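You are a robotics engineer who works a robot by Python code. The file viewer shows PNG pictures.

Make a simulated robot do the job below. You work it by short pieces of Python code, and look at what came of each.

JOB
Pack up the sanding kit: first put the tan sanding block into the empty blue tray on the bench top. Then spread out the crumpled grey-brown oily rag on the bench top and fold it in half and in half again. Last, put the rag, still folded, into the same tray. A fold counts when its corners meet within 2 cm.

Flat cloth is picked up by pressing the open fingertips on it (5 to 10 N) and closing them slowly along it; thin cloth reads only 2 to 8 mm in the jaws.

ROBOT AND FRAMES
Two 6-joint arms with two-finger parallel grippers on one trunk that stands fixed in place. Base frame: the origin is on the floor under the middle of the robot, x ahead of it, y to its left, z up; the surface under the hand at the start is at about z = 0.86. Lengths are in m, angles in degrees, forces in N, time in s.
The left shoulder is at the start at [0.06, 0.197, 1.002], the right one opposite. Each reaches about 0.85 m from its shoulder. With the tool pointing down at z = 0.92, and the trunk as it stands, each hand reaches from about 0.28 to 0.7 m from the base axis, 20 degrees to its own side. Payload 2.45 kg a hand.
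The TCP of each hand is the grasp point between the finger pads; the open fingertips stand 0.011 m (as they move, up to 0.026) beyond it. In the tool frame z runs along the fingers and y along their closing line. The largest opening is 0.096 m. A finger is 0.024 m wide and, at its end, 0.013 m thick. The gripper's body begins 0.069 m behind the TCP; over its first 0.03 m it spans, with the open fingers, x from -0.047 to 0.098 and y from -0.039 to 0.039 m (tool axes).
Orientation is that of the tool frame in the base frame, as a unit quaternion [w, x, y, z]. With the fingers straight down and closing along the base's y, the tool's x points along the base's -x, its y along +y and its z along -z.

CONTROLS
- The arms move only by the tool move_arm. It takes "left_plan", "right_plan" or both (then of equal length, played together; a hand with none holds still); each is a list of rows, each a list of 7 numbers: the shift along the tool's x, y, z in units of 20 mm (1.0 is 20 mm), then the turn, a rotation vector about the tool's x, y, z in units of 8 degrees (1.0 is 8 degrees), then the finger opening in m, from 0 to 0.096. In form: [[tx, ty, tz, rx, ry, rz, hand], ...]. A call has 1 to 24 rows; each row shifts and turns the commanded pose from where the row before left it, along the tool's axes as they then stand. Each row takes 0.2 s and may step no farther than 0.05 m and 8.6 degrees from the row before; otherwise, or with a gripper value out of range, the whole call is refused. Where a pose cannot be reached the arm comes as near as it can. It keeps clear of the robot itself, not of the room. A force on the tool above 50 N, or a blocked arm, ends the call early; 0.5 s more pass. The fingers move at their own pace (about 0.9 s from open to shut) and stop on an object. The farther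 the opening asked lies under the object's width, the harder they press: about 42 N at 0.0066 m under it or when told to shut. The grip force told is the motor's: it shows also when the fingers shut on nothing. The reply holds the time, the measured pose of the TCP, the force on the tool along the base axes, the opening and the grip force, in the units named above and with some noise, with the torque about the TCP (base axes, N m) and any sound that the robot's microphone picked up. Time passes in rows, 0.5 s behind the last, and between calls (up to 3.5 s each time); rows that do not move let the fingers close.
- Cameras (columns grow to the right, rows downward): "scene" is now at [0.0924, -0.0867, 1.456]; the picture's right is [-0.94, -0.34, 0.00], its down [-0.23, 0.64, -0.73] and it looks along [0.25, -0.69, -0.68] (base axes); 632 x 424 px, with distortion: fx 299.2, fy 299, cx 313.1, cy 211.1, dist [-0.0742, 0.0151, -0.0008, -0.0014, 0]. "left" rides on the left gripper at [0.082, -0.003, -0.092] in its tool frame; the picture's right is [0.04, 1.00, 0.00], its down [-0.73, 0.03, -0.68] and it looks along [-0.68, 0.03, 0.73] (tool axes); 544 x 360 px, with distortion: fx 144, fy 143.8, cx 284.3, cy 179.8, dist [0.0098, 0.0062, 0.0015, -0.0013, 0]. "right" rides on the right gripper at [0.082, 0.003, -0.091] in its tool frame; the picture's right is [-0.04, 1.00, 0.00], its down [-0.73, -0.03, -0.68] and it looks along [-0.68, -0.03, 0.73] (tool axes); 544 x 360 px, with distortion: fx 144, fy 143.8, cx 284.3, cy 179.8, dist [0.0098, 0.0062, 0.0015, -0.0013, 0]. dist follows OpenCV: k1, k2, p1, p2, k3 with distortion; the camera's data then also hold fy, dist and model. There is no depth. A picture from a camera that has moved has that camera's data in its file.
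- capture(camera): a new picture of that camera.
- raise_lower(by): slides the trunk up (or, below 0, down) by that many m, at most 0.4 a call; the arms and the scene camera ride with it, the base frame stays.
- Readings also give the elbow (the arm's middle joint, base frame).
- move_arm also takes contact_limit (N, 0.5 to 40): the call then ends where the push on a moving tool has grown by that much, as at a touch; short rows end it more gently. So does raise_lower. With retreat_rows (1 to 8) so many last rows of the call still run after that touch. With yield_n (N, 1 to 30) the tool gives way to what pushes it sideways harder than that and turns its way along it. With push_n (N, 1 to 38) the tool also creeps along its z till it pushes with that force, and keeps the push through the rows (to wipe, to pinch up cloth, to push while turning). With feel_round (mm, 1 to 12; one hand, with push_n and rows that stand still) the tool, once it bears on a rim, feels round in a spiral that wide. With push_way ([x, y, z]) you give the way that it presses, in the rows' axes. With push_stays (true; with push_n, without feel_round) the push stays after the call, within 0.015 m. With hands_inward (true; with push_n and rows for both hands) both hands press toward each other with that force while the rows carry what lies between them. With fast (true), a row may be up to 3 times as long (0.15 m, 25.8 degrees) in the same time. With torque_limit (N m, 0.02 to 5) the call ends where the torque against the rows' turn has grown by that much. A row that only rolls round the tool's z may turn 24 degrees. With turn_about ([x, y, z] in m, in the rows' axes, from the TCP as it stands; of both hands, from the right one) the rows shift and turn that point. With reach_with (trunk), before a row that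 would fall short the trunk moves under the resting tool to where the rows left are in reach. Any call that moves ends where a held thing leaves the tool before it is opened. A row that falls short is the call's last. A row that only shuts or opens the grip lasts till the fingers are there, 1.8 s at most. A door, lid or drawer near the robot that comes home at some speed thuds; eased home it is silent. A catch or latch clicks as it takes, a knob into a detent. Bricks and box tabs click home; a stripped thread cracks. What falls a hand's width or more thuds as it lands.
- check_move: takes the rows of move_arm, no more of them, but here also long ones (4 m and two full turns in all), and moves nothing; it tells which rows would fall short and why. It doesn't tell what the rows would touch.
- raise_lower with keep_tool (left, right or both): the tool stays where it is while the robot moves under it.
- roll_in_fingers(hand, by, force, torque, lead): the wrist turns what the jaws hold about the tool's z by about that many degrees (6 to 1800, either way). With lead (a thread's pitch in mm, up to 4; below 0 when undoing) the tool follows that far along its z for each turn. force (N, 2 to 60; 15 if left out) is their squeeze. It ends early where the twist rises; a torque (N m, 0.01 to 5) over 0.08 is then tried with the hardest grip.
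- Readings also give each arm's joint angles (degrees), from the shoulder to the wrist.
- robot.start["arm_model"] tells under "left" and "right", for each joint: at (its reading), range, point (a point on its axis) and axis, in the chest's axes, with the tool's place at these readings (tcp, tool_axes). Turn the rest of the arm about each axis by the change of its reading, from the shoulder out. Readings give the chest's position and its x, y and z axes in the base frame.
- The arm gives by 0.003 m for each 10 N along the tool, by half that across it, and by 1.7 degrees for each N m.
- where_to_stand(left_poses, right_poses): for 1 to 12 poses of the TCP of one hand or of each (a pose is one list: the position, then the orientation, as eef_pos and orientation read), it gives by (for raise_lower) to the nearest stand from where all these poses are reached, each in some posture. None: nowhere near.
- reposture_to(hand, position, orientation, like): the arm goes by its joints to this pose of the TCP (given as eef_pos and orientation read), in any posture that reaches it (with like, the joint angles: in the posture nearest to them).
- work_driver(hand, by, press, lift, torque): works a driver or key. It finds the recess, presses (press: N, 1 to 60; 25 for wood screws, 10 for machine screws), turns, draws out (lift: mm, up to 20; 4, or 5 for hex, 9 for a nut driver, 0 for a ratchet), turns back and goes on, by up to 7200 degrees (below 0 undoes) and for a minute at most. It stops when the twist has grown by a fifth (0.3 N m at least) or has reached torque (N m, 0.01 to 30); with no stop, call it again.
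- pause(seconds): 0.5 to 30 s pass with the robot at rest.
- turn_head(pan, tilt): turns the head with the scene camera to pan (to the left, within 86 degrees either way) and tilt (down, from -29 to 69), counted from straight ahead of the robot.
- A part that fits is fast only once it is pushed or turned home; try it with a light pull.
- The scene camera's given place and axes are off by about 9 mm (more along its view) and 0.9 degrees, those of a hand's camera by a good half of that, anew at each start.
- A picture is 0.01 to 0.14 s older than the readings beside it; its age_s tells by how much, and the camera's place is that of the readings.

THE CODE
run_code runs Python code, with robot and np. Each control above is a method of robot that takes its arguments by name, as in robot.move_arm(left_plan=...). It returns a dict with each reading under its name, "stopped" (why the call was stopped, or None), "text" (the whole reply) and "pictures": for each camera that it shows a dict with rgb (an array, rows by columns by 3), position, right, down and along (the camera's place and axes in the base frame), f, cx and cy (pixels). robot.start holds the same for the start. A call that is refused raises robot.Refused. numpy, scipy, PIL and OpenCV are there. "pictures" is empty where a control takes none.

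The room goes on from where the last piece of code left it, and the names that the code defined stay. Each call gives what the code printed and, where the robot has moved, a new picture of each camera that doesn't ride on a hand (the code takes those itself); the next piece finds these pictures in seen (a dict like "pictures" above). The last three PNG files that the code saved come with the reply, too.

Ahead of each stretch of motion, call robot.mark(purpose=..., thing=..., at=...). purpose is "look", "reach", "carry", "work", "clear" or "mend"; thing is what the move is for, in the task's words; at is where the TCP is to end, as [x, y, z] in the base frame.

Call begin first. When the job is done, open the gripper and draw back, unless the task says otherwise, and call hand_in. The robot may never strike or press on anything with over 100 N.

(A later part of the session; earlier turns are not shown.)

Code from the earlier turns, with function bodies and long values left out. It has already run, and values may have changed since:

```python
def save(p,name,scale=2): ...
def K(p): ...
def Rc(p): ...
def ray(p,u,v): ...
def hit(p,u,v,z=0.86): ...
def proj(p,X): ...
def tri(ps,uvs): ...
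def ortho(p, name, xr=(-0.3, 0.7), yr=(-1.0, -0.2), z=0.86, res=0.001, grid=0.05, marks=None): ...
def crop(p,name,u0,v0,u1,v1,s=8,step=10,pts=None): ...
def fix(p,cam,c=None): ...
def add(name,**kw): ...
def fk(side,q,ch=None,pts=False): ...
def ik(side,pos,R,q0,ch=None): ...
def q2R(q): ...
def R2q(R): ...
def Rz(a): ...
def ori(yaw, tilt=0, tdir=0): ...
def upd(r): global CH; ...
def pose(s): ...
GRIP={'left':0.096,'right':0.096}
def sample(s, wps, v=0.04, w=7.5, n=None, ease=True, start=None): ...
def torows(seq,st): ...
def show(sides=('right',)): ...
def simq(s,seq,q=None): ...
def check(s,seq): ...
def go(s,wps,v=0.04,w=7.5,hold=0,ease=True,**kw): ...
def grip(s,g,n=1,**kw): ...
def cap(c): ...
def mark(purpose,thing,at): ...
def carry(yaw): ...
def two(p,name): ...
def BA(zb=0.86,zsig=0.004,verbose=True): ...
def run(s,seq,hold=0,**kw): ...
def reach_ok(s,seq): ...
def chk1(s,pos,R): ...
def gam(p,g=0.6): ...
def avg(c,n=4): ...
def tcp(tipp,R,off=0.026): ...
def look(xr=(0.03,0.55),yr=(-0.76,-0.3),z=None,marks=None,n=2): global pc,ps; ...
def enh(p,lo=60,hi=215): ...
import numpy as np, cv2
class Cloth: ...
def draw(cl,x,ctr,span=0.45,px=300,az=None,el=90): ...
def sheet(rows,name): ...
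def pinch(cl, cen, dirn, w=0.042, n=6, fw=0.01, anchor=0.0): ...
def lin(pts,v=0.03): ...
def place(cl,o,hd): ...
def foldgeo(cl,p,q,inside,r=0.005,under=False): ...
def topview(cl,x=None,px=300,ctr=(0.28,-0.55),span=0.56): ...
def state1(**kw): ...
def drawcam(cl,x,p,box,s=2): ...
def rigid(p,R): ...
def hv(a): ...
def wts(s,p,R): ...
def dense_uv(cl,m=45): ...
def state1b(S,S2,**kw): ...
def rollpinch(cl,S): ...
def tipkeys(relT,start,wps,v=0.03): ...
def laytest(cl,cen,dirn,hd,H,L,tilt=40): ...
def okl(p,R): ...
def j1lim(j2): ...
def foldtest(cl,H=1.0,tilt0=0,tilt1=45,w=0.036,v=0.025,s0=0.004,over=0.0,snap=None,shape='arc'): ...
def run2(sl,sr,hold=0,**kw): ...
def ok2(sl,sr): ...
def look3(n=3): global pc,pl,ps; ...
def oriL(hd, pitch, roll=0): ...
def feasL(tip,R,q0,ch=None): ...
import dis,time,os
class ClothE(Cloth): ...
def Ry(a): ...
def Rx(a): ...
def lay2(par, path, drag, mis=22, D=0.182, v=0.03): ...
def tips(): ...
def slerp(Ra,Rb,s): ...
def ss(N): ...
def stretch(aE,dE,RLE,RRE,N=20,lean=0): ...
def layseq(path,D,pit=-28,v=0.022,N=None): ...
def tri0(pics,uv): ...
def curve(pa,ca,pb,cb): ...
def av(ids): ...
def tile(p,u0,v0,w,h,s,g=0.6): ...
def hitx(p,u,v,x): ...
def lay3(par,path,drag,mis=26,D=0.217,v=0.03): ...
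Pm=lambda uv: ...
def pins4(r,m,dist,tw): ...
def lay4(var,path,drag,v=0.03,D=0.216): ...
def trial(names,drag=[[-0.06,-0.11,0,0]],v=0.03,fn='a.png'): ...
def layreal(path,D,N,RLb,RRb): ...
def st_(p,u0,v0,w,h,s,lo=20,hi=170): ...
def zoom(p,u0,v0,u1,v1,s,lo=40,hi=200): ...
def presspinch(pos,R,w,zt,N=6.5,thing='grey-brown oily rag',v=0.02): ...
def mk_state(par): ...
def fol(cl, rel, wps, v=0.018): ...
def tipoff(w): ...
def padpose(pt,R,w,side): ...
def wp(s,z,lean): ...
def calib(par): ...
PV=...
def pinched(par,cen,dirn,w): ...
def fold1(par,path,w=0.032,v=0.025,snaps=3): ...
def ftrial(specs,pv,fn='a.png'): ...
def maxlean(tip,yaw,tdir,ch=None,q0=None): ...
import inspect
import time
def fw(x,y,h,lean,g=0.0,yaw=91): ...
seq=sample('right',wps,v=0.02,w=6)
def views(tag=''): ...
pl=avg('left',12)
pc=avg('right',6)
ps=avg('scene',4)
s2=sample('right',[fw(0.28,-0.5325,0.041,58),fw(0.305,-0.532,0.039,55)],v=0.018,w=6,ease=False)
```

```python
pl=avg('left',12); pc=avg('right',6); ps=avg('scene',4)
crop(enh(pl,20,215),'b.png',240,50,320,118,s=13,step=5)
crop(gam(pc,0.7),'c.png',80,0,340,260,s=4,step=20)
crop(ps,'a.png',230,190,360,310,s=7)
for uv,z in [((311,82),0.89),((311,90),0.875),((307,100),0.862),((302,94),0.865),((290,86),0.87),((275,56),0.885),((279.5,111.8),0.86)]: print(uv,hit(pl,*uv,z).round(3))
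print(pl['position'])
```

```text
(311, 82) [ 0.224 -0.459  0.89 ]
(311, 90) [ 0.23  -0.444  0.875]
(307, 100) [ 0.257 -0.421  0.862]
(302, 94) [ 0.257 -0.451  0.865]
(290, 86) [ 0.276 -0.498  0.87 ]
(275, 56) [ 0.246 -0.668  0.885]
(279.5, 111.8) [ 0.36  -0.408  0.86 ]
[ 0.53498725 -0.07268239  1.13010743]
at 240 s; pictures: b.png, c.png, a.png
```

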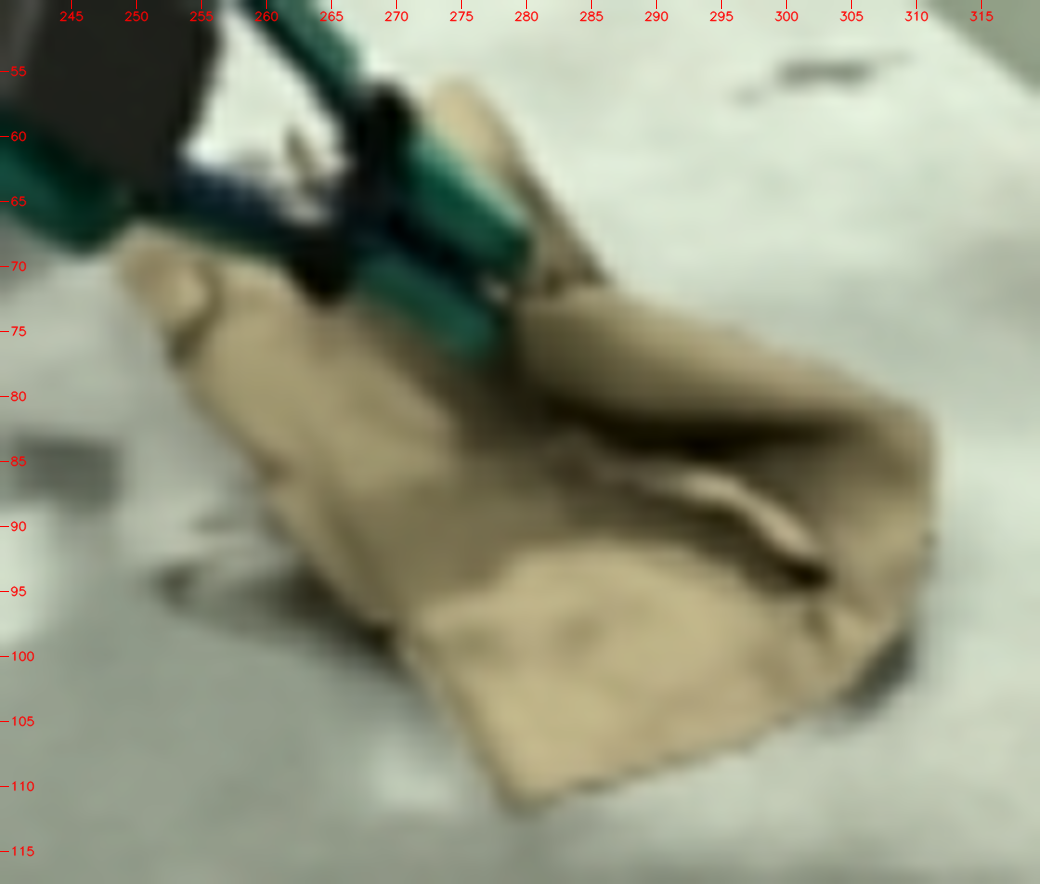

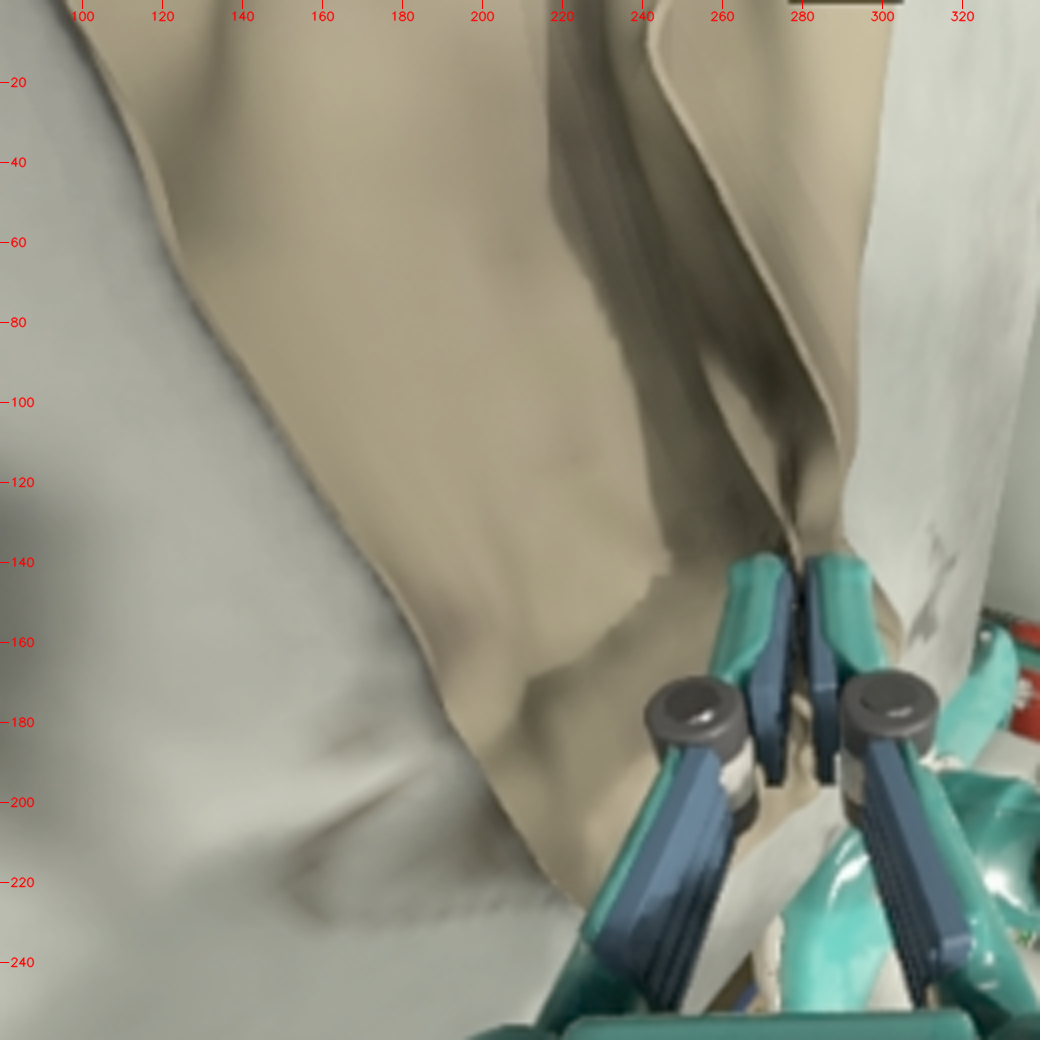

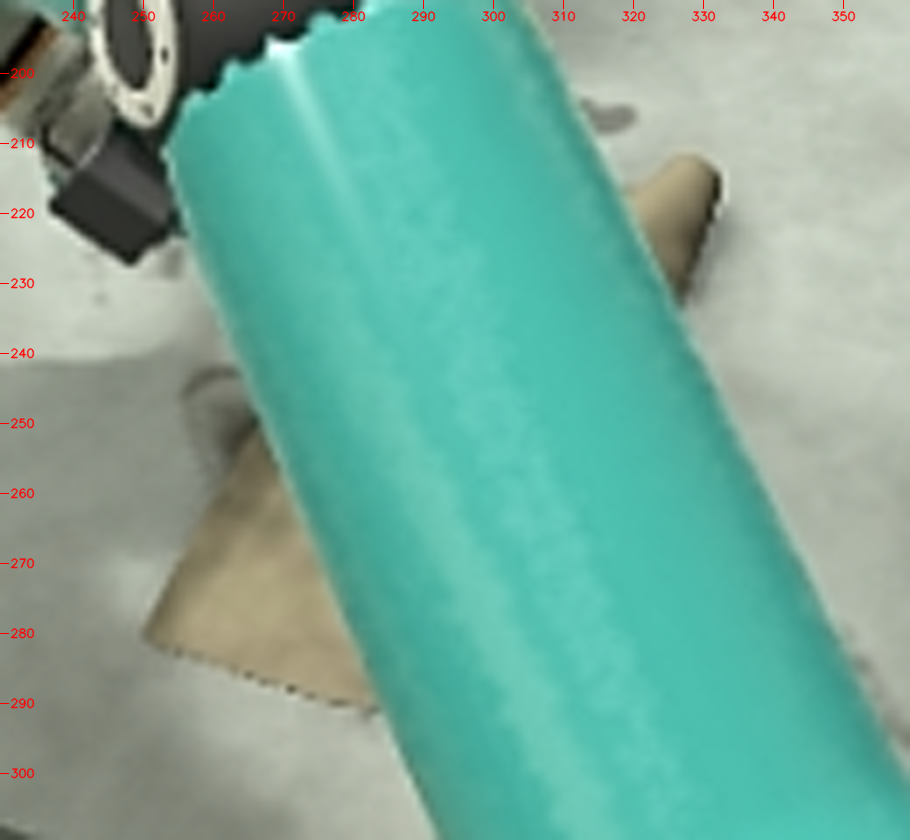

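```python
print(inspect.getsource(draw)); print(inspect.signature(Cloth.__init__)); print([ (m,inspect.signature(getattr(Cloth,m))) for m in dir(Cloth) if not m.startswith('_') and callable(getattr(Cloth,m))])
import os; print(os.cpu_count())
real=[(0.170,0.020,28),(0.192,0.036,60),(0.258,0.038,60),(0.28,0.041,58),(0.304,0.039,55)]
def camview(cl,x,p,u0,v0,u1,v1,s):
    X=x+[0,0,0.861]; uv=(proj(p,X)-[u0,v0])*s; im=np.full(((v1-v0)*s,(u1-u0)*s,3),215,np.uint8)
    T=cl.tri if hasattr(cl,'tri') else cl.T; o=np.array(p['position']); c=X[T].mean(1); d=np.linalg.norm(c-o,axis=1)
    nn=np.cross(X[T[:,1]]-X[T[:,0]],X[T[:,2]]-X[T[:,0]]); nn/=np.linalg.norm(nn,axis=1)[:,None]
    for i in np.argsort(-d):
        f=np.dot(nn[i],o-c[i])>0; m=nn[i] if f else -nn[i]; sh=0.55+0.45*m[2]
        col=np.array((200,170,100) if f else (100,140,210))*sh
        cv2.fillConvexPoly(im,np.round(uv[T[i]]).astype(np.int32),tuple(float(v) for v in col))
    return im
cl0,_,_=pinched(PV[1],(0.017,0.125),(1,0),0.032); print(vars(cl0).keys())
```

```text
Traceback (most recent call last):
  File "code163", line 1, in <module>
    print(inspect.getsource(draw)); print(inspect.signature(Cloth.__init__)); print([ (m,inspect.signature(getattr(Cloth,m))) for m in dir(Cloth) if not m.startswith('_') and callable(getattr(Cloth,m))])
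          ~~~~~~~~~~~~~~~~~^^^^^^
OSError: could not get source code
at 240 s; pictures: none, as the robot has not moved
```

```python
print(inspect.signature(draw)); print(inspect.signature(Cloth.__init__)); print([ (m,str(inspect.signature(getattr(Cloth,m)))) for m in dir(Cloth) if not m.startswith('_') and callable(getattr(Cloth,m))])
import os; print(os.cpu_count())
cl0,_,_=pinched(PV[1],(0.017,0.125),(1,0),0.032); print({k:(getattr(v,'shape',v) if not isinstance(v,(list,tuple)) else len(v)) for k,v in vars(cl0).items()})
import shutil; print(shutil.which('gcc'),shutil.which('cc'))
try:
    import numba; print('numba')
except Exception as e: print(e)
```

```text
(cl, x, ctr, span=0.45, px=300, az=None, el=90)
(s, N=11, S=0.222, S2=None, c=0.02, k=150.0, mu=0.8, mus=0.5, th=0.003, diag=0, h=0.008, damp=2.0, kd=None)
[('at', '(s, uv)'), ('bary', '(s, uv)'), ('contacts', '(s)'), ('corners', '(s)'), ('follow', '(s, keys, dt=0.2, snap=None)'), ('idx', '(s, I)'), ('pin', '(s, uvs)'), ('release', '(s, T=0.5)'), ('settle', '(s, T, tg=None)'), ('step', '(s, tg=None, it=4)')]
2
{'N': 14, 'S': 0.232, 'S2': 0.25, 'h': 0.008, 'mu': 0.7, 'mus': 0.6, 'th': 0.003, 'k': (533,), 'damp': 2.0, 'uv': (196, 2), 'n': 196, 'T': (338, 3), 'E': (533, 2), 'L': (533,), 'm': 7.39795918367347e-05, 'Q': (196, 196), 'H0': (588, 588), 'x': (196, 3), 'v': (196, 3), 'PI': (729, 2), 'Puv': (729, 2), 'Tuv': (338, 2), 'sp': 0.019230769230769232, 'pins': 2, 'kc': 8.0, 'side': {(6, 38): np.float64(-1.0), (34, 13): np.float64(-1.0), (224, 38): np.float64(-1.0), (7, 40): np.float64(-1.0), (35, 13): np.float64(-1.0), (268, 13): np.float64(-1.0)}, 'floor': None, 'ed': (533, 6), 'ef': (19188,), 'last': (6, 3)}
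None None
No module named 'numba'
at 240 s; pictures: none, as the robot has not moved
```

```python
real=[(0.170,0.020,28),(0.192,0.036,60),(0.258,0.038,60),(0.28,0.041,58),(0.304,0.039,55)]
def camview(cl,x,p=None,u0=240,v0=50,u1=330,v1=118,s=4):
    p=p or pl
    X=x+[0,0,0.861]; uv=(proj(p,X)-[u0,v0])*s; im=np.full(((v1-v0)*s,(u1-u0)*s,3),215,np.uint8)
    T=cl.T; o=np.array(p['position']); c=X[T].mean(1); d=np.linalg.norm(c-o,axis=1)
    nn=np.cross(X[T[:,1]]-X[T[:,0]],X[T[:,2]]-X[T[:,0]]); nn/=np.linalg.norm(nn,axis=1)[:,None]
    for i in np.argsort(-d):
        f=np.dot(nn[i],o-c[i])>0; m=nn[i] if f else -nn[i]; sh=0.55+0.45*m[2]
        col=np.array((200,170,100) if f else (100,140,210))*sh
        cv2.fillConvexPoly(im,np.round(uv[T[i]]).astype(np.int32),tuple(float(v) for v in col))
    return im
def replay(par,cy=0.125,cx=0.022,w=0.034):
    cl,rel,g=pinched(par,(cx,cy),(1,0),w)
    K=lin([[g[0],g[1],g[2],0]]+[[x,g[1],z,t] for x,z,t in real],0.02); sn=[]
    cl.follow([r[:3]+rel@Ry(r[3]).T for r in K],snap=sn); cl.settle(0.1,cl.last)
    return cl,rel,g,sn
t0=time.time(); RS={}
rows=[]
for i,par in enumerate(PV):
    cl,rel,g,sn=replay(par,cy=0.118); RS[i]=(cl,rel,g)
    k=len(sn)
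    rows.append([camview(cl,sn[int(k*0.35)]),camview(cl,sn[int(k*0.68)]),camview(cl,cl.x),topview(cl,px=272,ctr=(0.27,-0.532),span=0.32)])
    print(i,cl.corners().round(3).tolist(),time.time()-t0)
sheet(rows,'a.png')
```

```text
0 [[0.321, -0.646, 0.007], [0.374, -0.657, 0.001], [0.375, -0.407, 0.001], [0.269, -0.44, 0.012]] 7.201376914978027
1 [[0.326, -0.647, 0.013], [0.381, -0.66, 0.001], [0.411, -0.411, 0.001], [0.274, -0.474, 0.001]] 15.131494998931885
2 [[0.245, -0.598, 0.006], [0.367, -0.658, 0.001], [0.367, -0.407, 0.001], [0.282, -0.433, 0.007]] 20.811115741729736
3 [[0.224, -0.566, 0.001], [0.375, -0.656, 0.001], [0.376, -0.408, 0.001], [0.256, -0.443, 0.004]] 26.480931043624878
at 240 s; pictures: a.png
```

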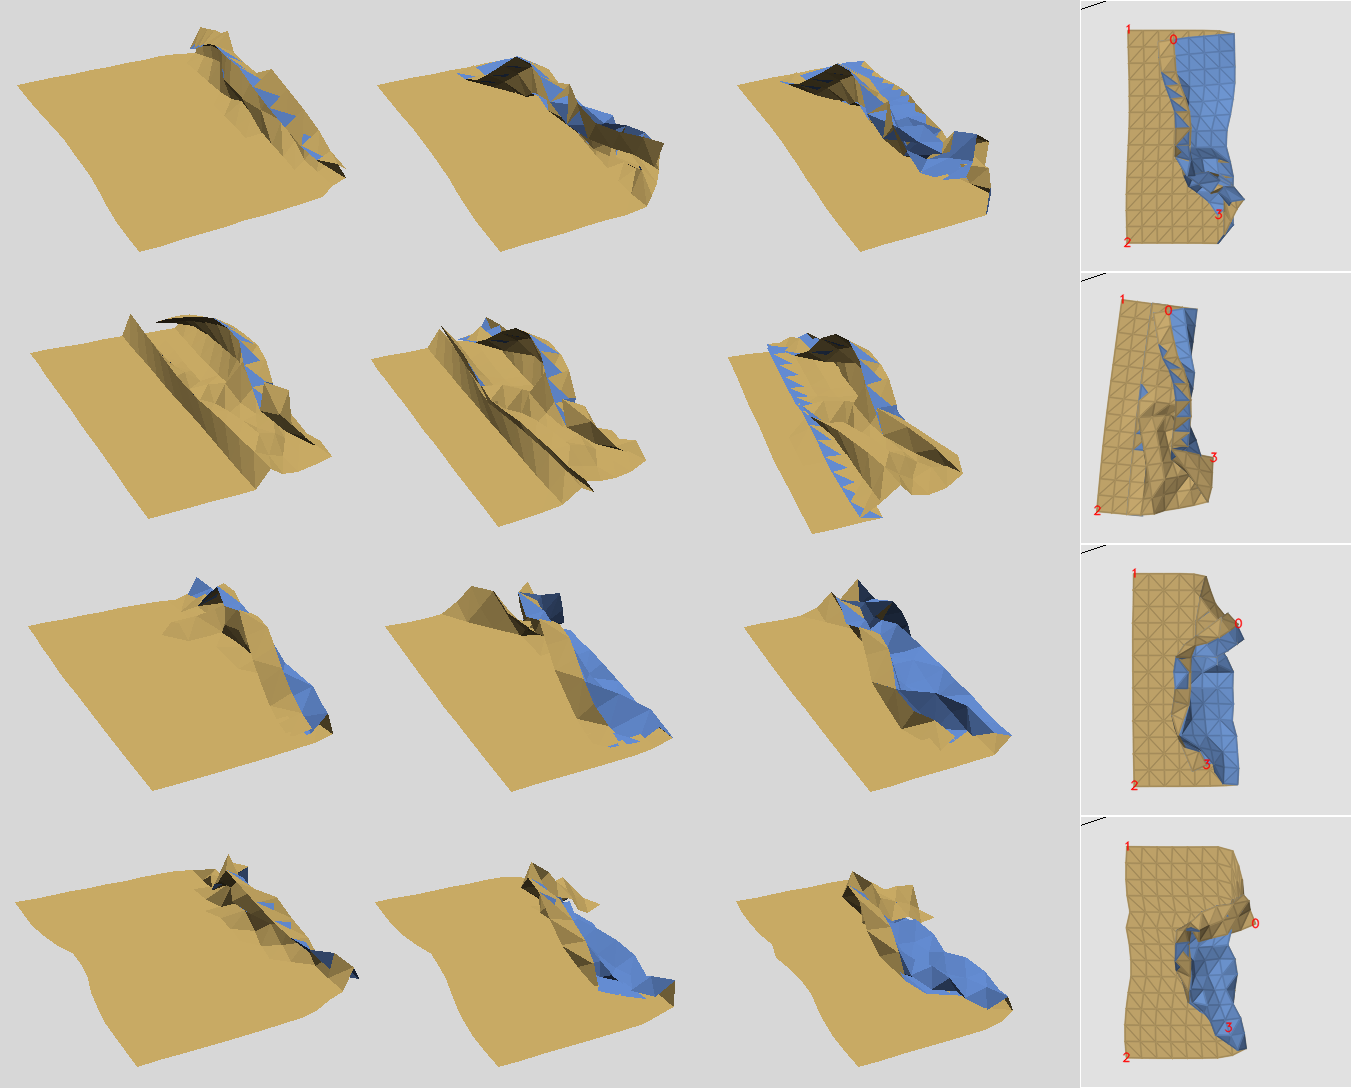

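```python
t0=time.time(); rows=[]
PV2=[dict(N=14,c=0.016,k=150,mu=0.7,mus=0.6),dict(N=14,c=0.021,k=150,mu=0.7,mus=0.6),dict(N=14,c=0.016,k=150,mu=1.0,mus=0.8,diag=1),dict(N=14,c=0.021,k=150,mu=1.0,mus=0.8,diag=2)]
for i,par in enumerate(PV2):
    cl,rel,g,sn=replay(par,cy=0.122); RS[10+i]=(cl,rel,g)
    k=len(sn)
    rows.append([camview(cl,sn[int(k*0.35)]),camview(cl,sn[int(k*0.68)]),camview(cl,cl.x),topview(cl,px=272,ctr=(0.27,-0.532),span=0.32)])
    print(i,cl.corners().round(3).tolist(),time.time()-t0)
sheet(rows,'a.png')
```

```text
0 [[0.316, -0.651, 0.008], [0.362, -0.659, 0.001], [0.364, -0.409, 0.001], [0.313, -0.419, 0.007]] 6.588425636291504
1 [[0.315, -0.653, 0.012], [0.362, -0.659, 0.001], [0.365, -0.409, 0.001], [0.313, -0.416, 0.007]] 13.361918687820435
2 [[0.284, -0.593, 0.027], [0.366, -0.655, 0.001], [0.362, -0.405, 0.001], [0.319, -0.414, 0.007]] 19.89485764503479
3 [[0.314, -0.647, 0.007], [0.363, -0.658, 0.001], [0.364, -0.408, 0.001], [0.316, -0.416, 0.007]] 25.027539253234863
at 240 s; pictures: a.png
```

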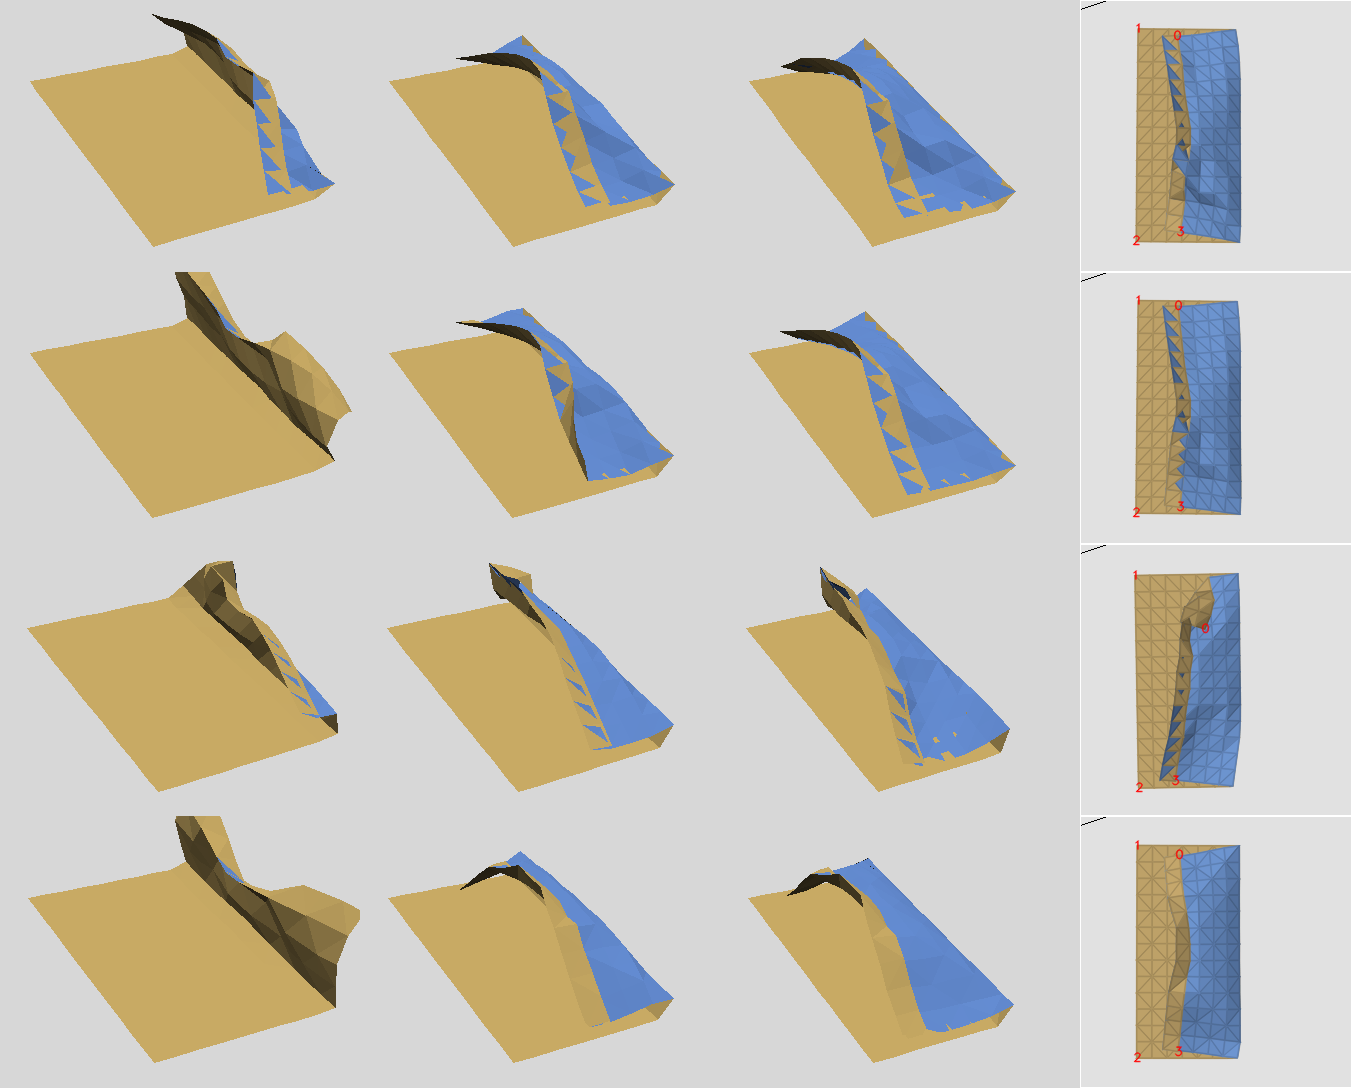

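```python
s2=sample('right',[fw(0.318,-0.532,0.030,52),fw(0.327,-0.532,0.019,49)],v=0.014,w=5,ease=False)
mark('work','grey-brown oily rag',s2[-1][0])
r=run('right',s2)
pl=avg('left',8); pc=avg('right',4); ps=avg('scene',3)
crop(enh(pl,20,215),'b.png',240,50,320,118,s=13,step=5)
crop(gam(pc,0.7),'c.png',80,0,380,260,s=4,step=20)
crop(ps,'a.png',230,190,360,310,s=7)
```

```text
right p [ 0.3449 -0.5325  0.8979] z [-0.76 -0.01 -0.65] y [-0.65 -0.01  0.76] F [-0.3, -0.8, -0.3] w 0.0027 gf 11.5 q [33.2, 44.4, 0.0, 65.1, -39.5, 105.6, -113.5]
t 241.3 stopped None chest z 1.0007 ["right joints allow a turn about the tool's z of: [280.0, -50.0]"]
at 242 s; pictures: scene, b.png, c.png, a.png
```

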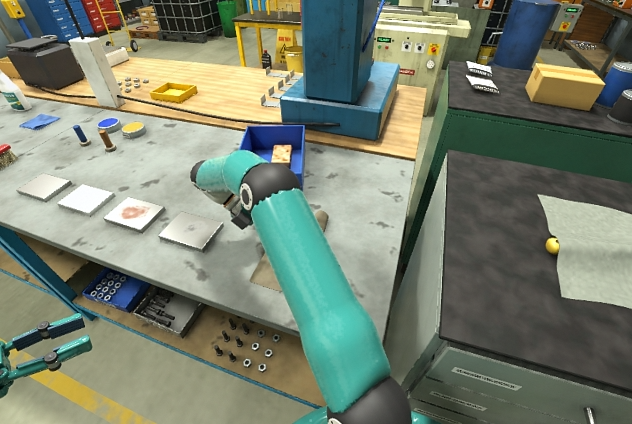

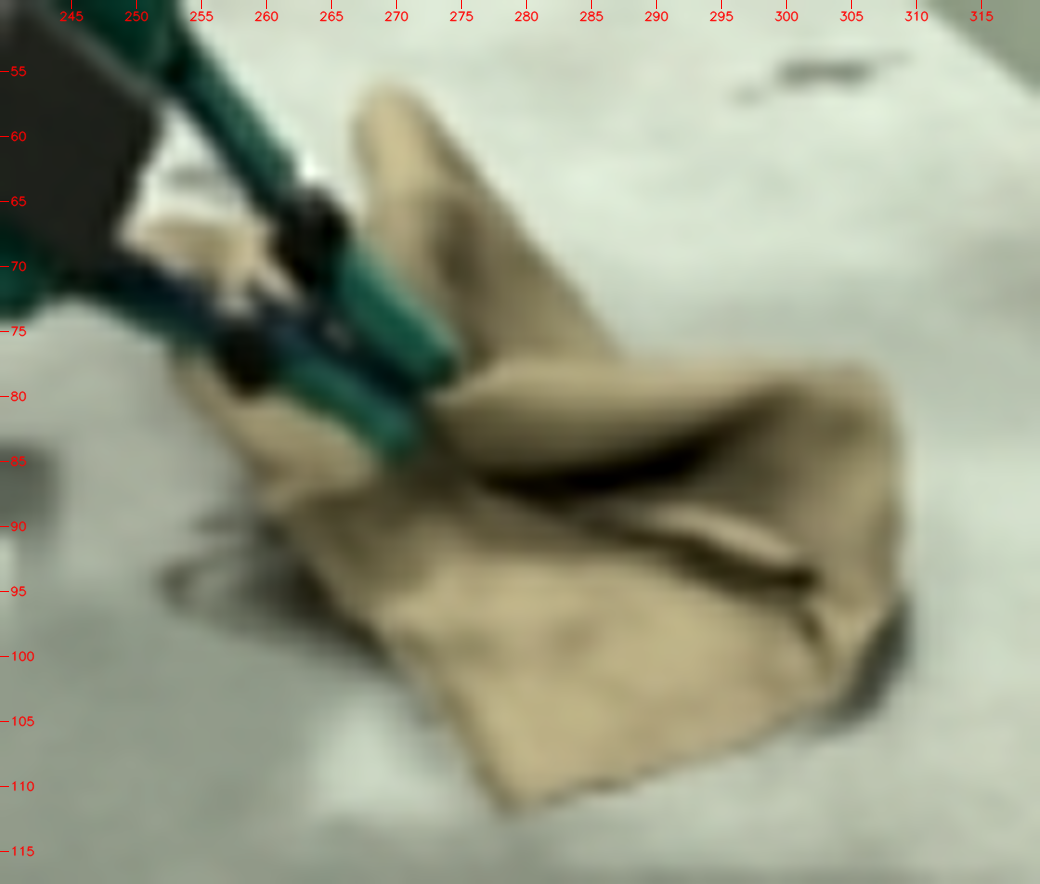

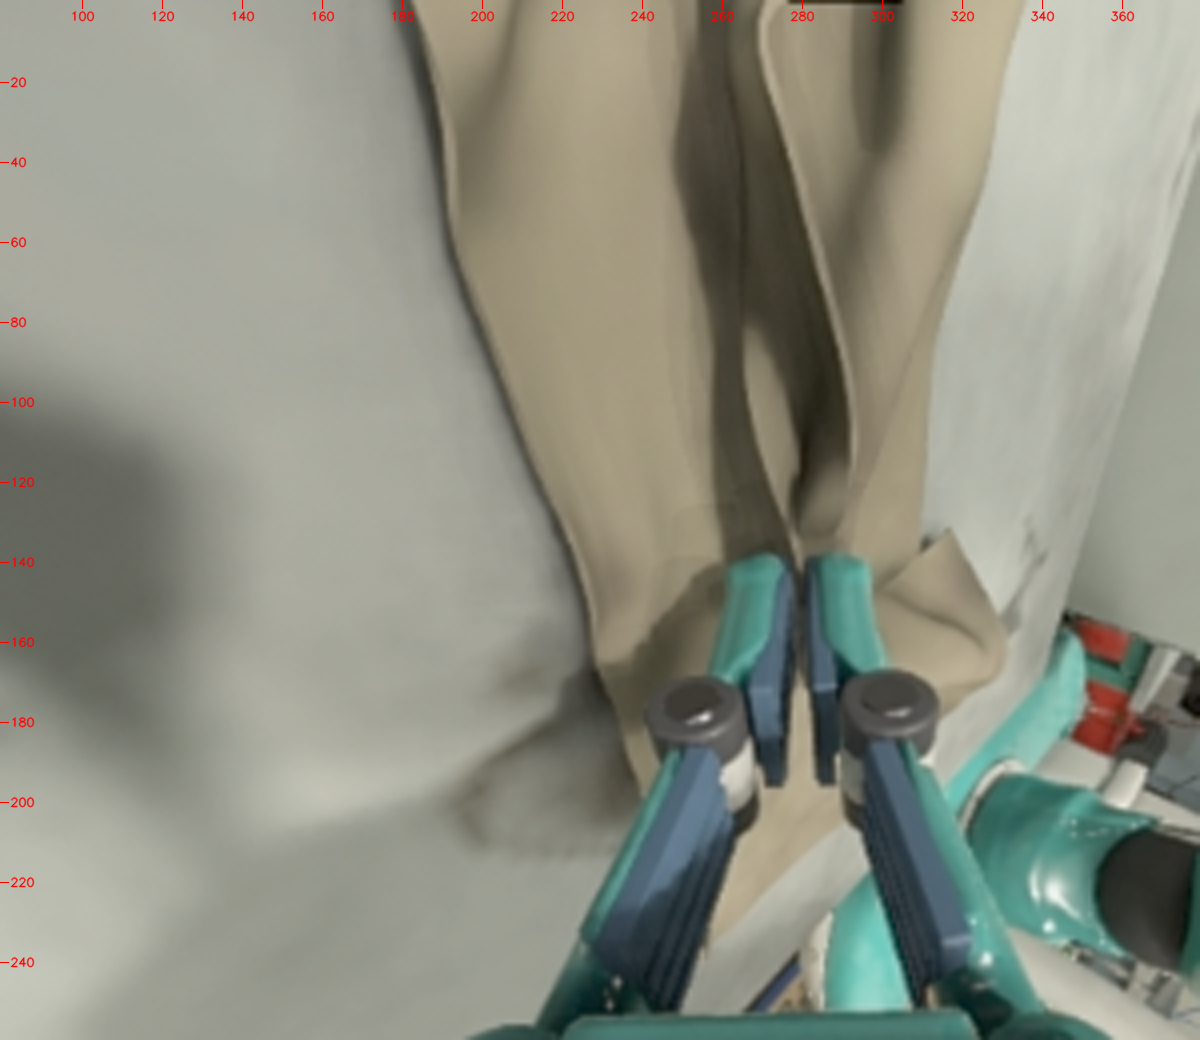

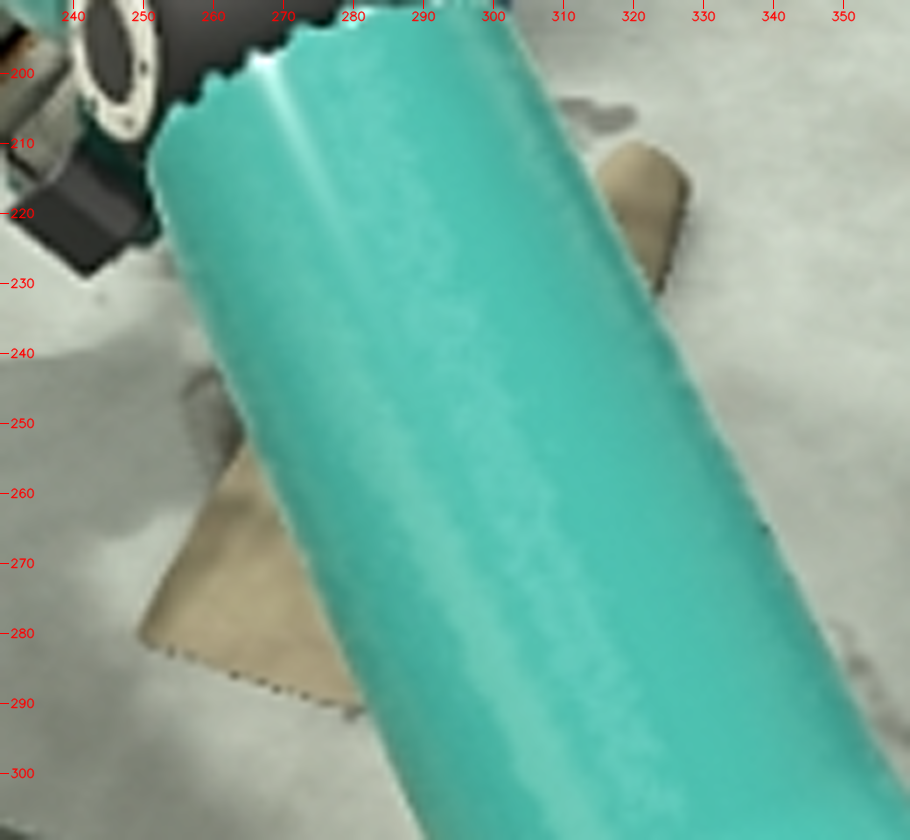

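```python
for nm,uv,z in [('D',(317,132),0.863),('D',(317,132),0.875),('front',(184,0),0.863),('front',(195,70),0.863),('front',(226,145),0.863),('crest',(261,10),0.868),('crest',(265,90),0.87),('lip',(270,10),0.885),('lip',(292,100),0.885),('fold',(333,0),0.872),('fold',(311,100),0.868),('apex',(331,160),0.89)]:
    print(nm,hit(pc,*uv,z).round(3))
print(tri0([pc,pl],[(331,162),(308,80)]))
print(hit(ps,322,210,0.885),hit(ps,328,217,0.87),hit(ps,249.3,281,0.86), tri0([ps,pl],[(322,210),(269,56)]))
```

```text
D [ 0.228 -0.509  0.863]
D [ 0.251 -0.52   0.875]
front [ 0.36  -0.611  0.863]
front [ 0.366 -0.589  0.863]
front [ 0.363 -0.546  0.863]
crest [ 0.321 -0.612  0.868]
crest [ 0.326 -0.575  0.87 ]
lip [ 0.331 -0.609  0.885]
lip [ 0.314 -0.569  0.885]
fold [ 0.248 -0.622  0.872]
fold [ 0.26  -0.556  0.868]
apex [ 0.224 -0.471  0.89 ]
(array([ 0.22809684, -0.4702934 ,  0.89173711]), np.float64(0.0005285177183172531))
[ 0.27382883 -0.65690821  0.885     ] [ 0.25433034 -0.65084747  0.87      ] [ 0.36608268 -0.40213395  0.86      ] (array([ 0.2740891 , -0.65421556,  0.89119219]), np.float64(0.0029563229416378184))
at 242 s; pictures: none, as the robot has not moved
```

```python
s2=sample('right',[fw(0.342,-0.532,0.019,47,yaw=97)],v=0.008,w=4,ease=False)
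print(reach_ok('right',s2),simq('right',s2)[-1].round())
mark('work','grey-brown oily rag',s2[-1][0])
r=run('right',s2)
pl=avg('left',8); pc=avg('right',4); ps=avg('scene',3)
crop(enh(pl,20,215),'b.png',240,50,320,118,s=13,step=5)
crop(gam(pc,0.7),'c.png',120,0,420,260,s=4,step=20)
crop(ps,'a.png',230,190,360,310,s=7)
```

```text
True [  31.   44.    0.   66.  -41.  103. -116.    0.]
right p [ 0.3625 -0.5275  0.8965] z [-0.72 -0.09 -0.69] y [-0.68 -0.08  0.73] F [1.5, 0.0, -0.4] w 0.0027 gf 11.9 q [30.8, 43.8, 0.0, 66.7, -41.4, 102.2, -115.8]
t 242.6 stopped None chest z 1.0007 ["right joints allow a turn about the tool's z of: [280.0, -50.0]"]
at 243 s; pictures: scene, b.png, c.png, a.png
```

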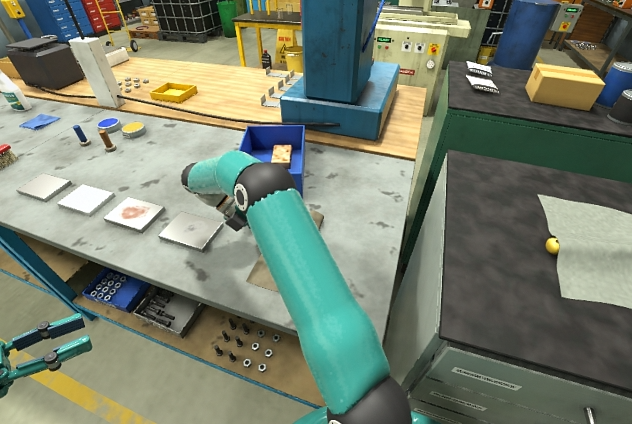

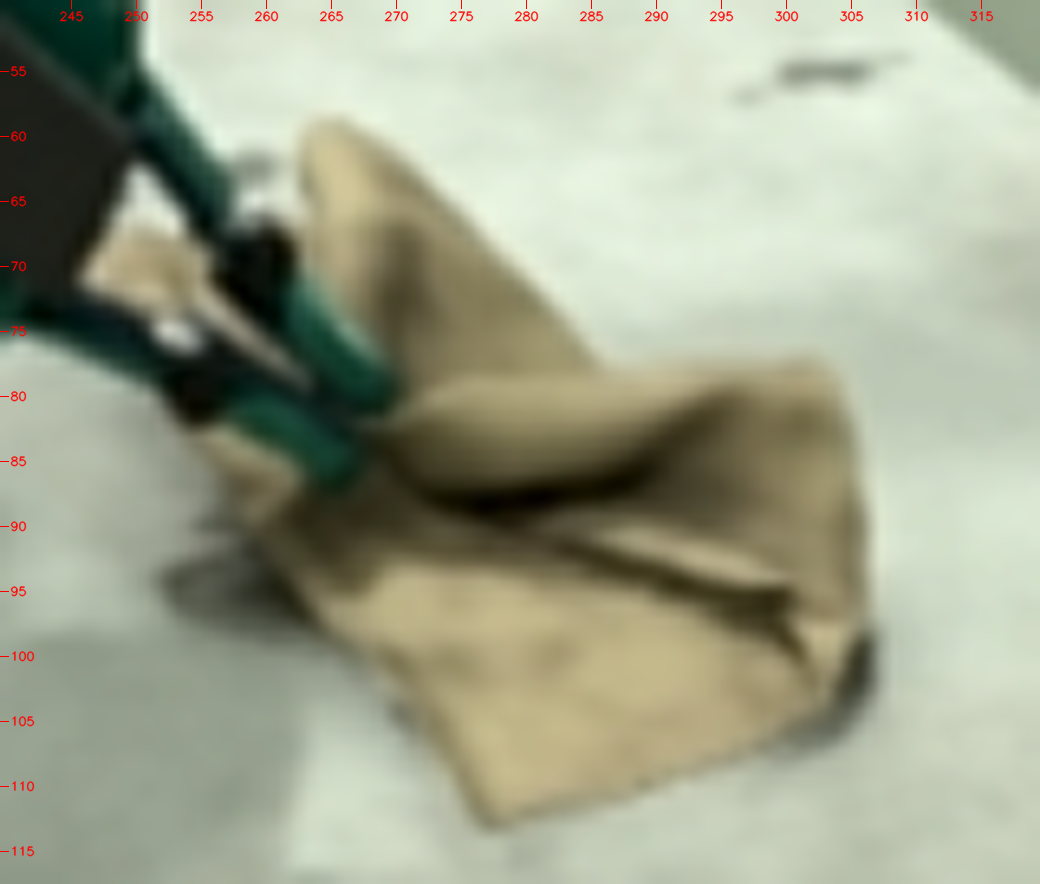

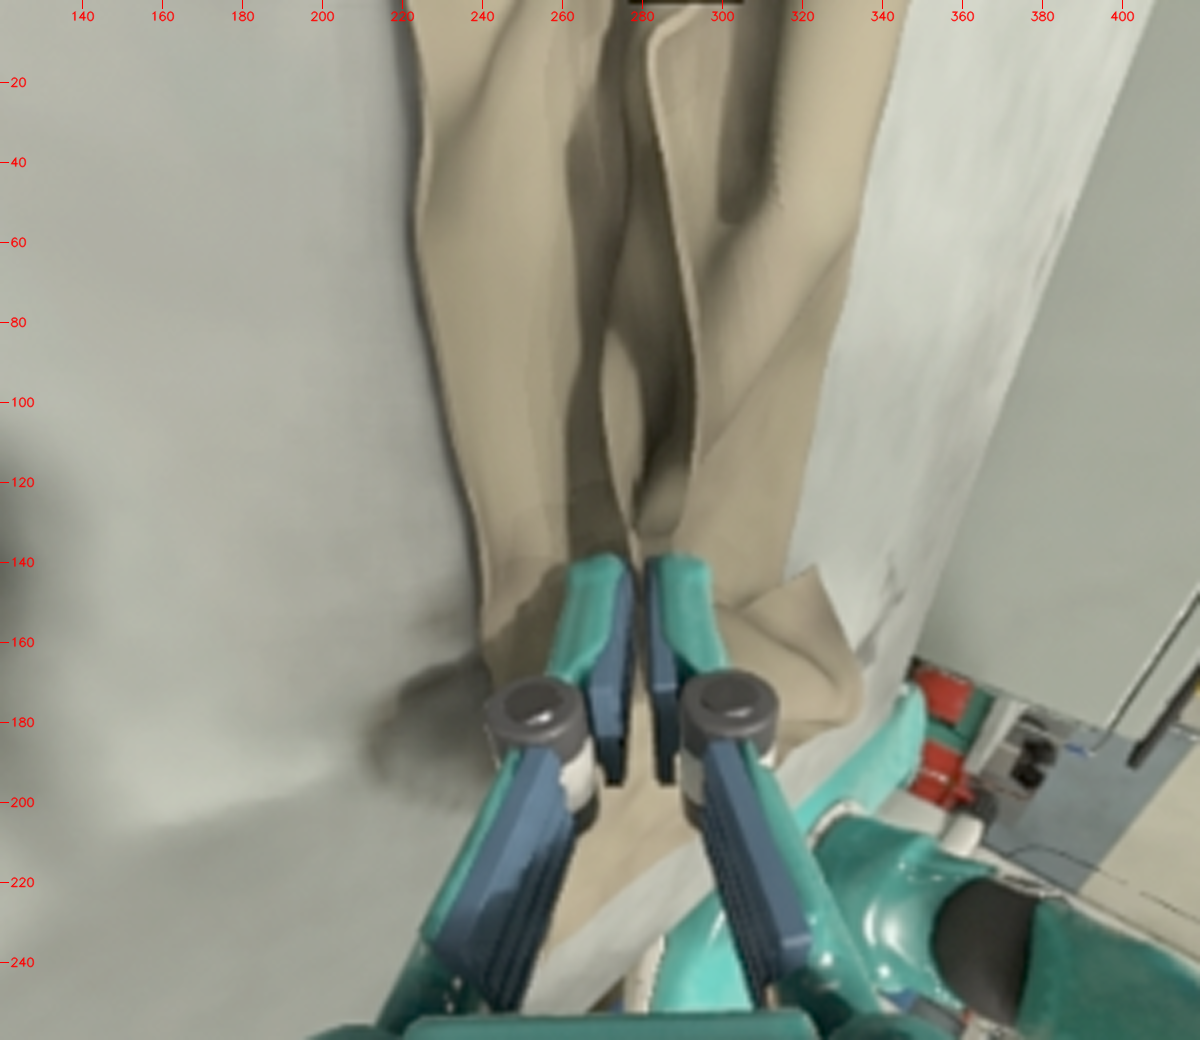

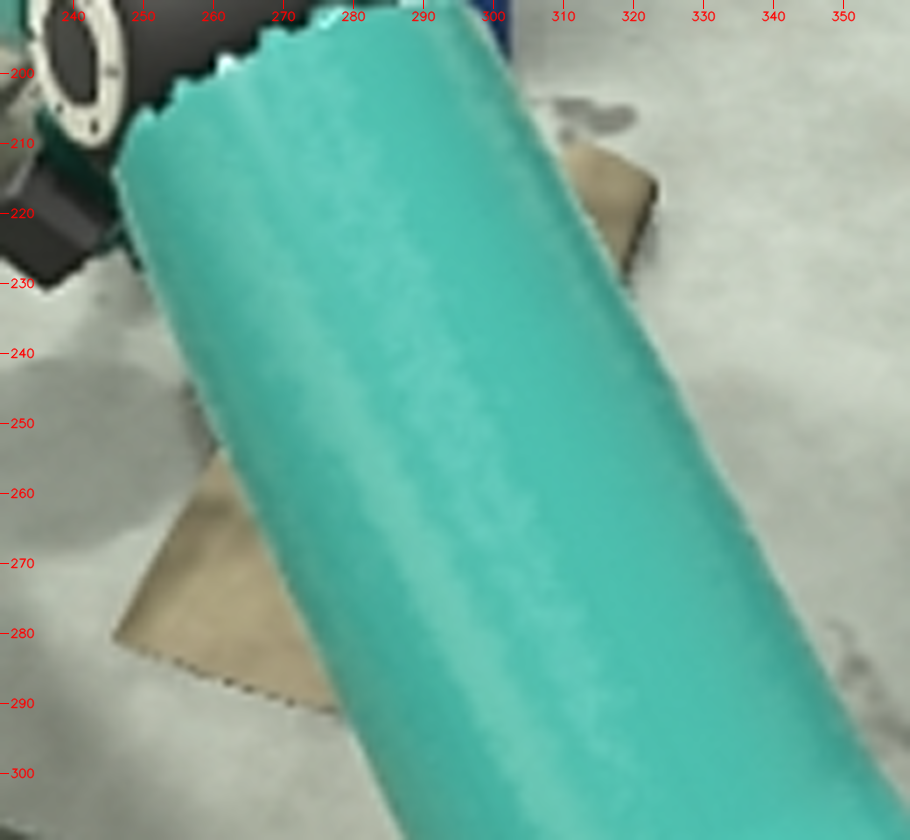

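```python
print(hit(pc,323,141,0.863))
Rh=ori(40)
rel1=[fw(0.343,-0.532,0.0215,47,g=0.014,yaw=97)]*3
p0=(rel1[-1][0],rel1[-1][1])
GRIP['right']=0.014
s3=sample('right',[fw(0.362,-0.530,0.0225,43,g=0.014,yaw=97),fw(0.380,-0.528,0.032,38,g=0.014,yaw=95),fw(0.365,-0.525,0.085,22,g=0.022,yaw=82),((0.222,-0.52,0.985),Rh,0.026)],v=0.035,w=7.5,start=p0)
seq=rel1+s3
print(len(seq),reach_ok('right',seq)); print(simq('right',seq)[::3].round())
mark('clear','grey-brown oily rag',seq[-1][0])
r=run('right',seq)
def views2(xr=(0.16,0.44),yr=(-0.70,-0.36)):
    global pc,ps,pl
    pl=avg('left',8); pc=avg('right',4); ps=avg('scene',3)
    crop(enh(pl,20,215),'b.png',235,50,325,122,s=11,step=5)
    crop(gam(pc,0.8),'c.png',120,0,420,260,s=4,step=20)
    ortho(ps,'a.png',xr=xr,yr=yr,z=0.863,res=0.0004,grid=0.02)
views2()
```

```text
[ 0.2351369  -0.50355138  0.863     ]
15 True
[[  31.   44.    0.   66.  -41.  103. -116.    0.]
 [  30.   44.    0.   63.  -40.  102. -117.    0.]
 [  32.   31.    0.   67.  -28.   96. -112.    0.]
 [  38.   16.    0.   84.  -21.   82.  -98.    0.]
 [  49.   -1.    0.  104.  -16.   65.  -90.    0.]]
right p [ 0.222  -0.5182  0.9848] z [-0. -0. -1.] y [-0.64  0.77  0.  ] F [0.0, 0.9, 0.5] w 0.0258 gf 0.0 q [55.1, -6.5, 0.0, 110.4, -13.1, 60.1, -89.8]
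t 246.1 stopped None chest z 1.0007 ["right joints allow a turn about the tool's z of: [260.0, -80.0]"]
at 246 s; pictures: scene, b.png, c.png, a.png
```

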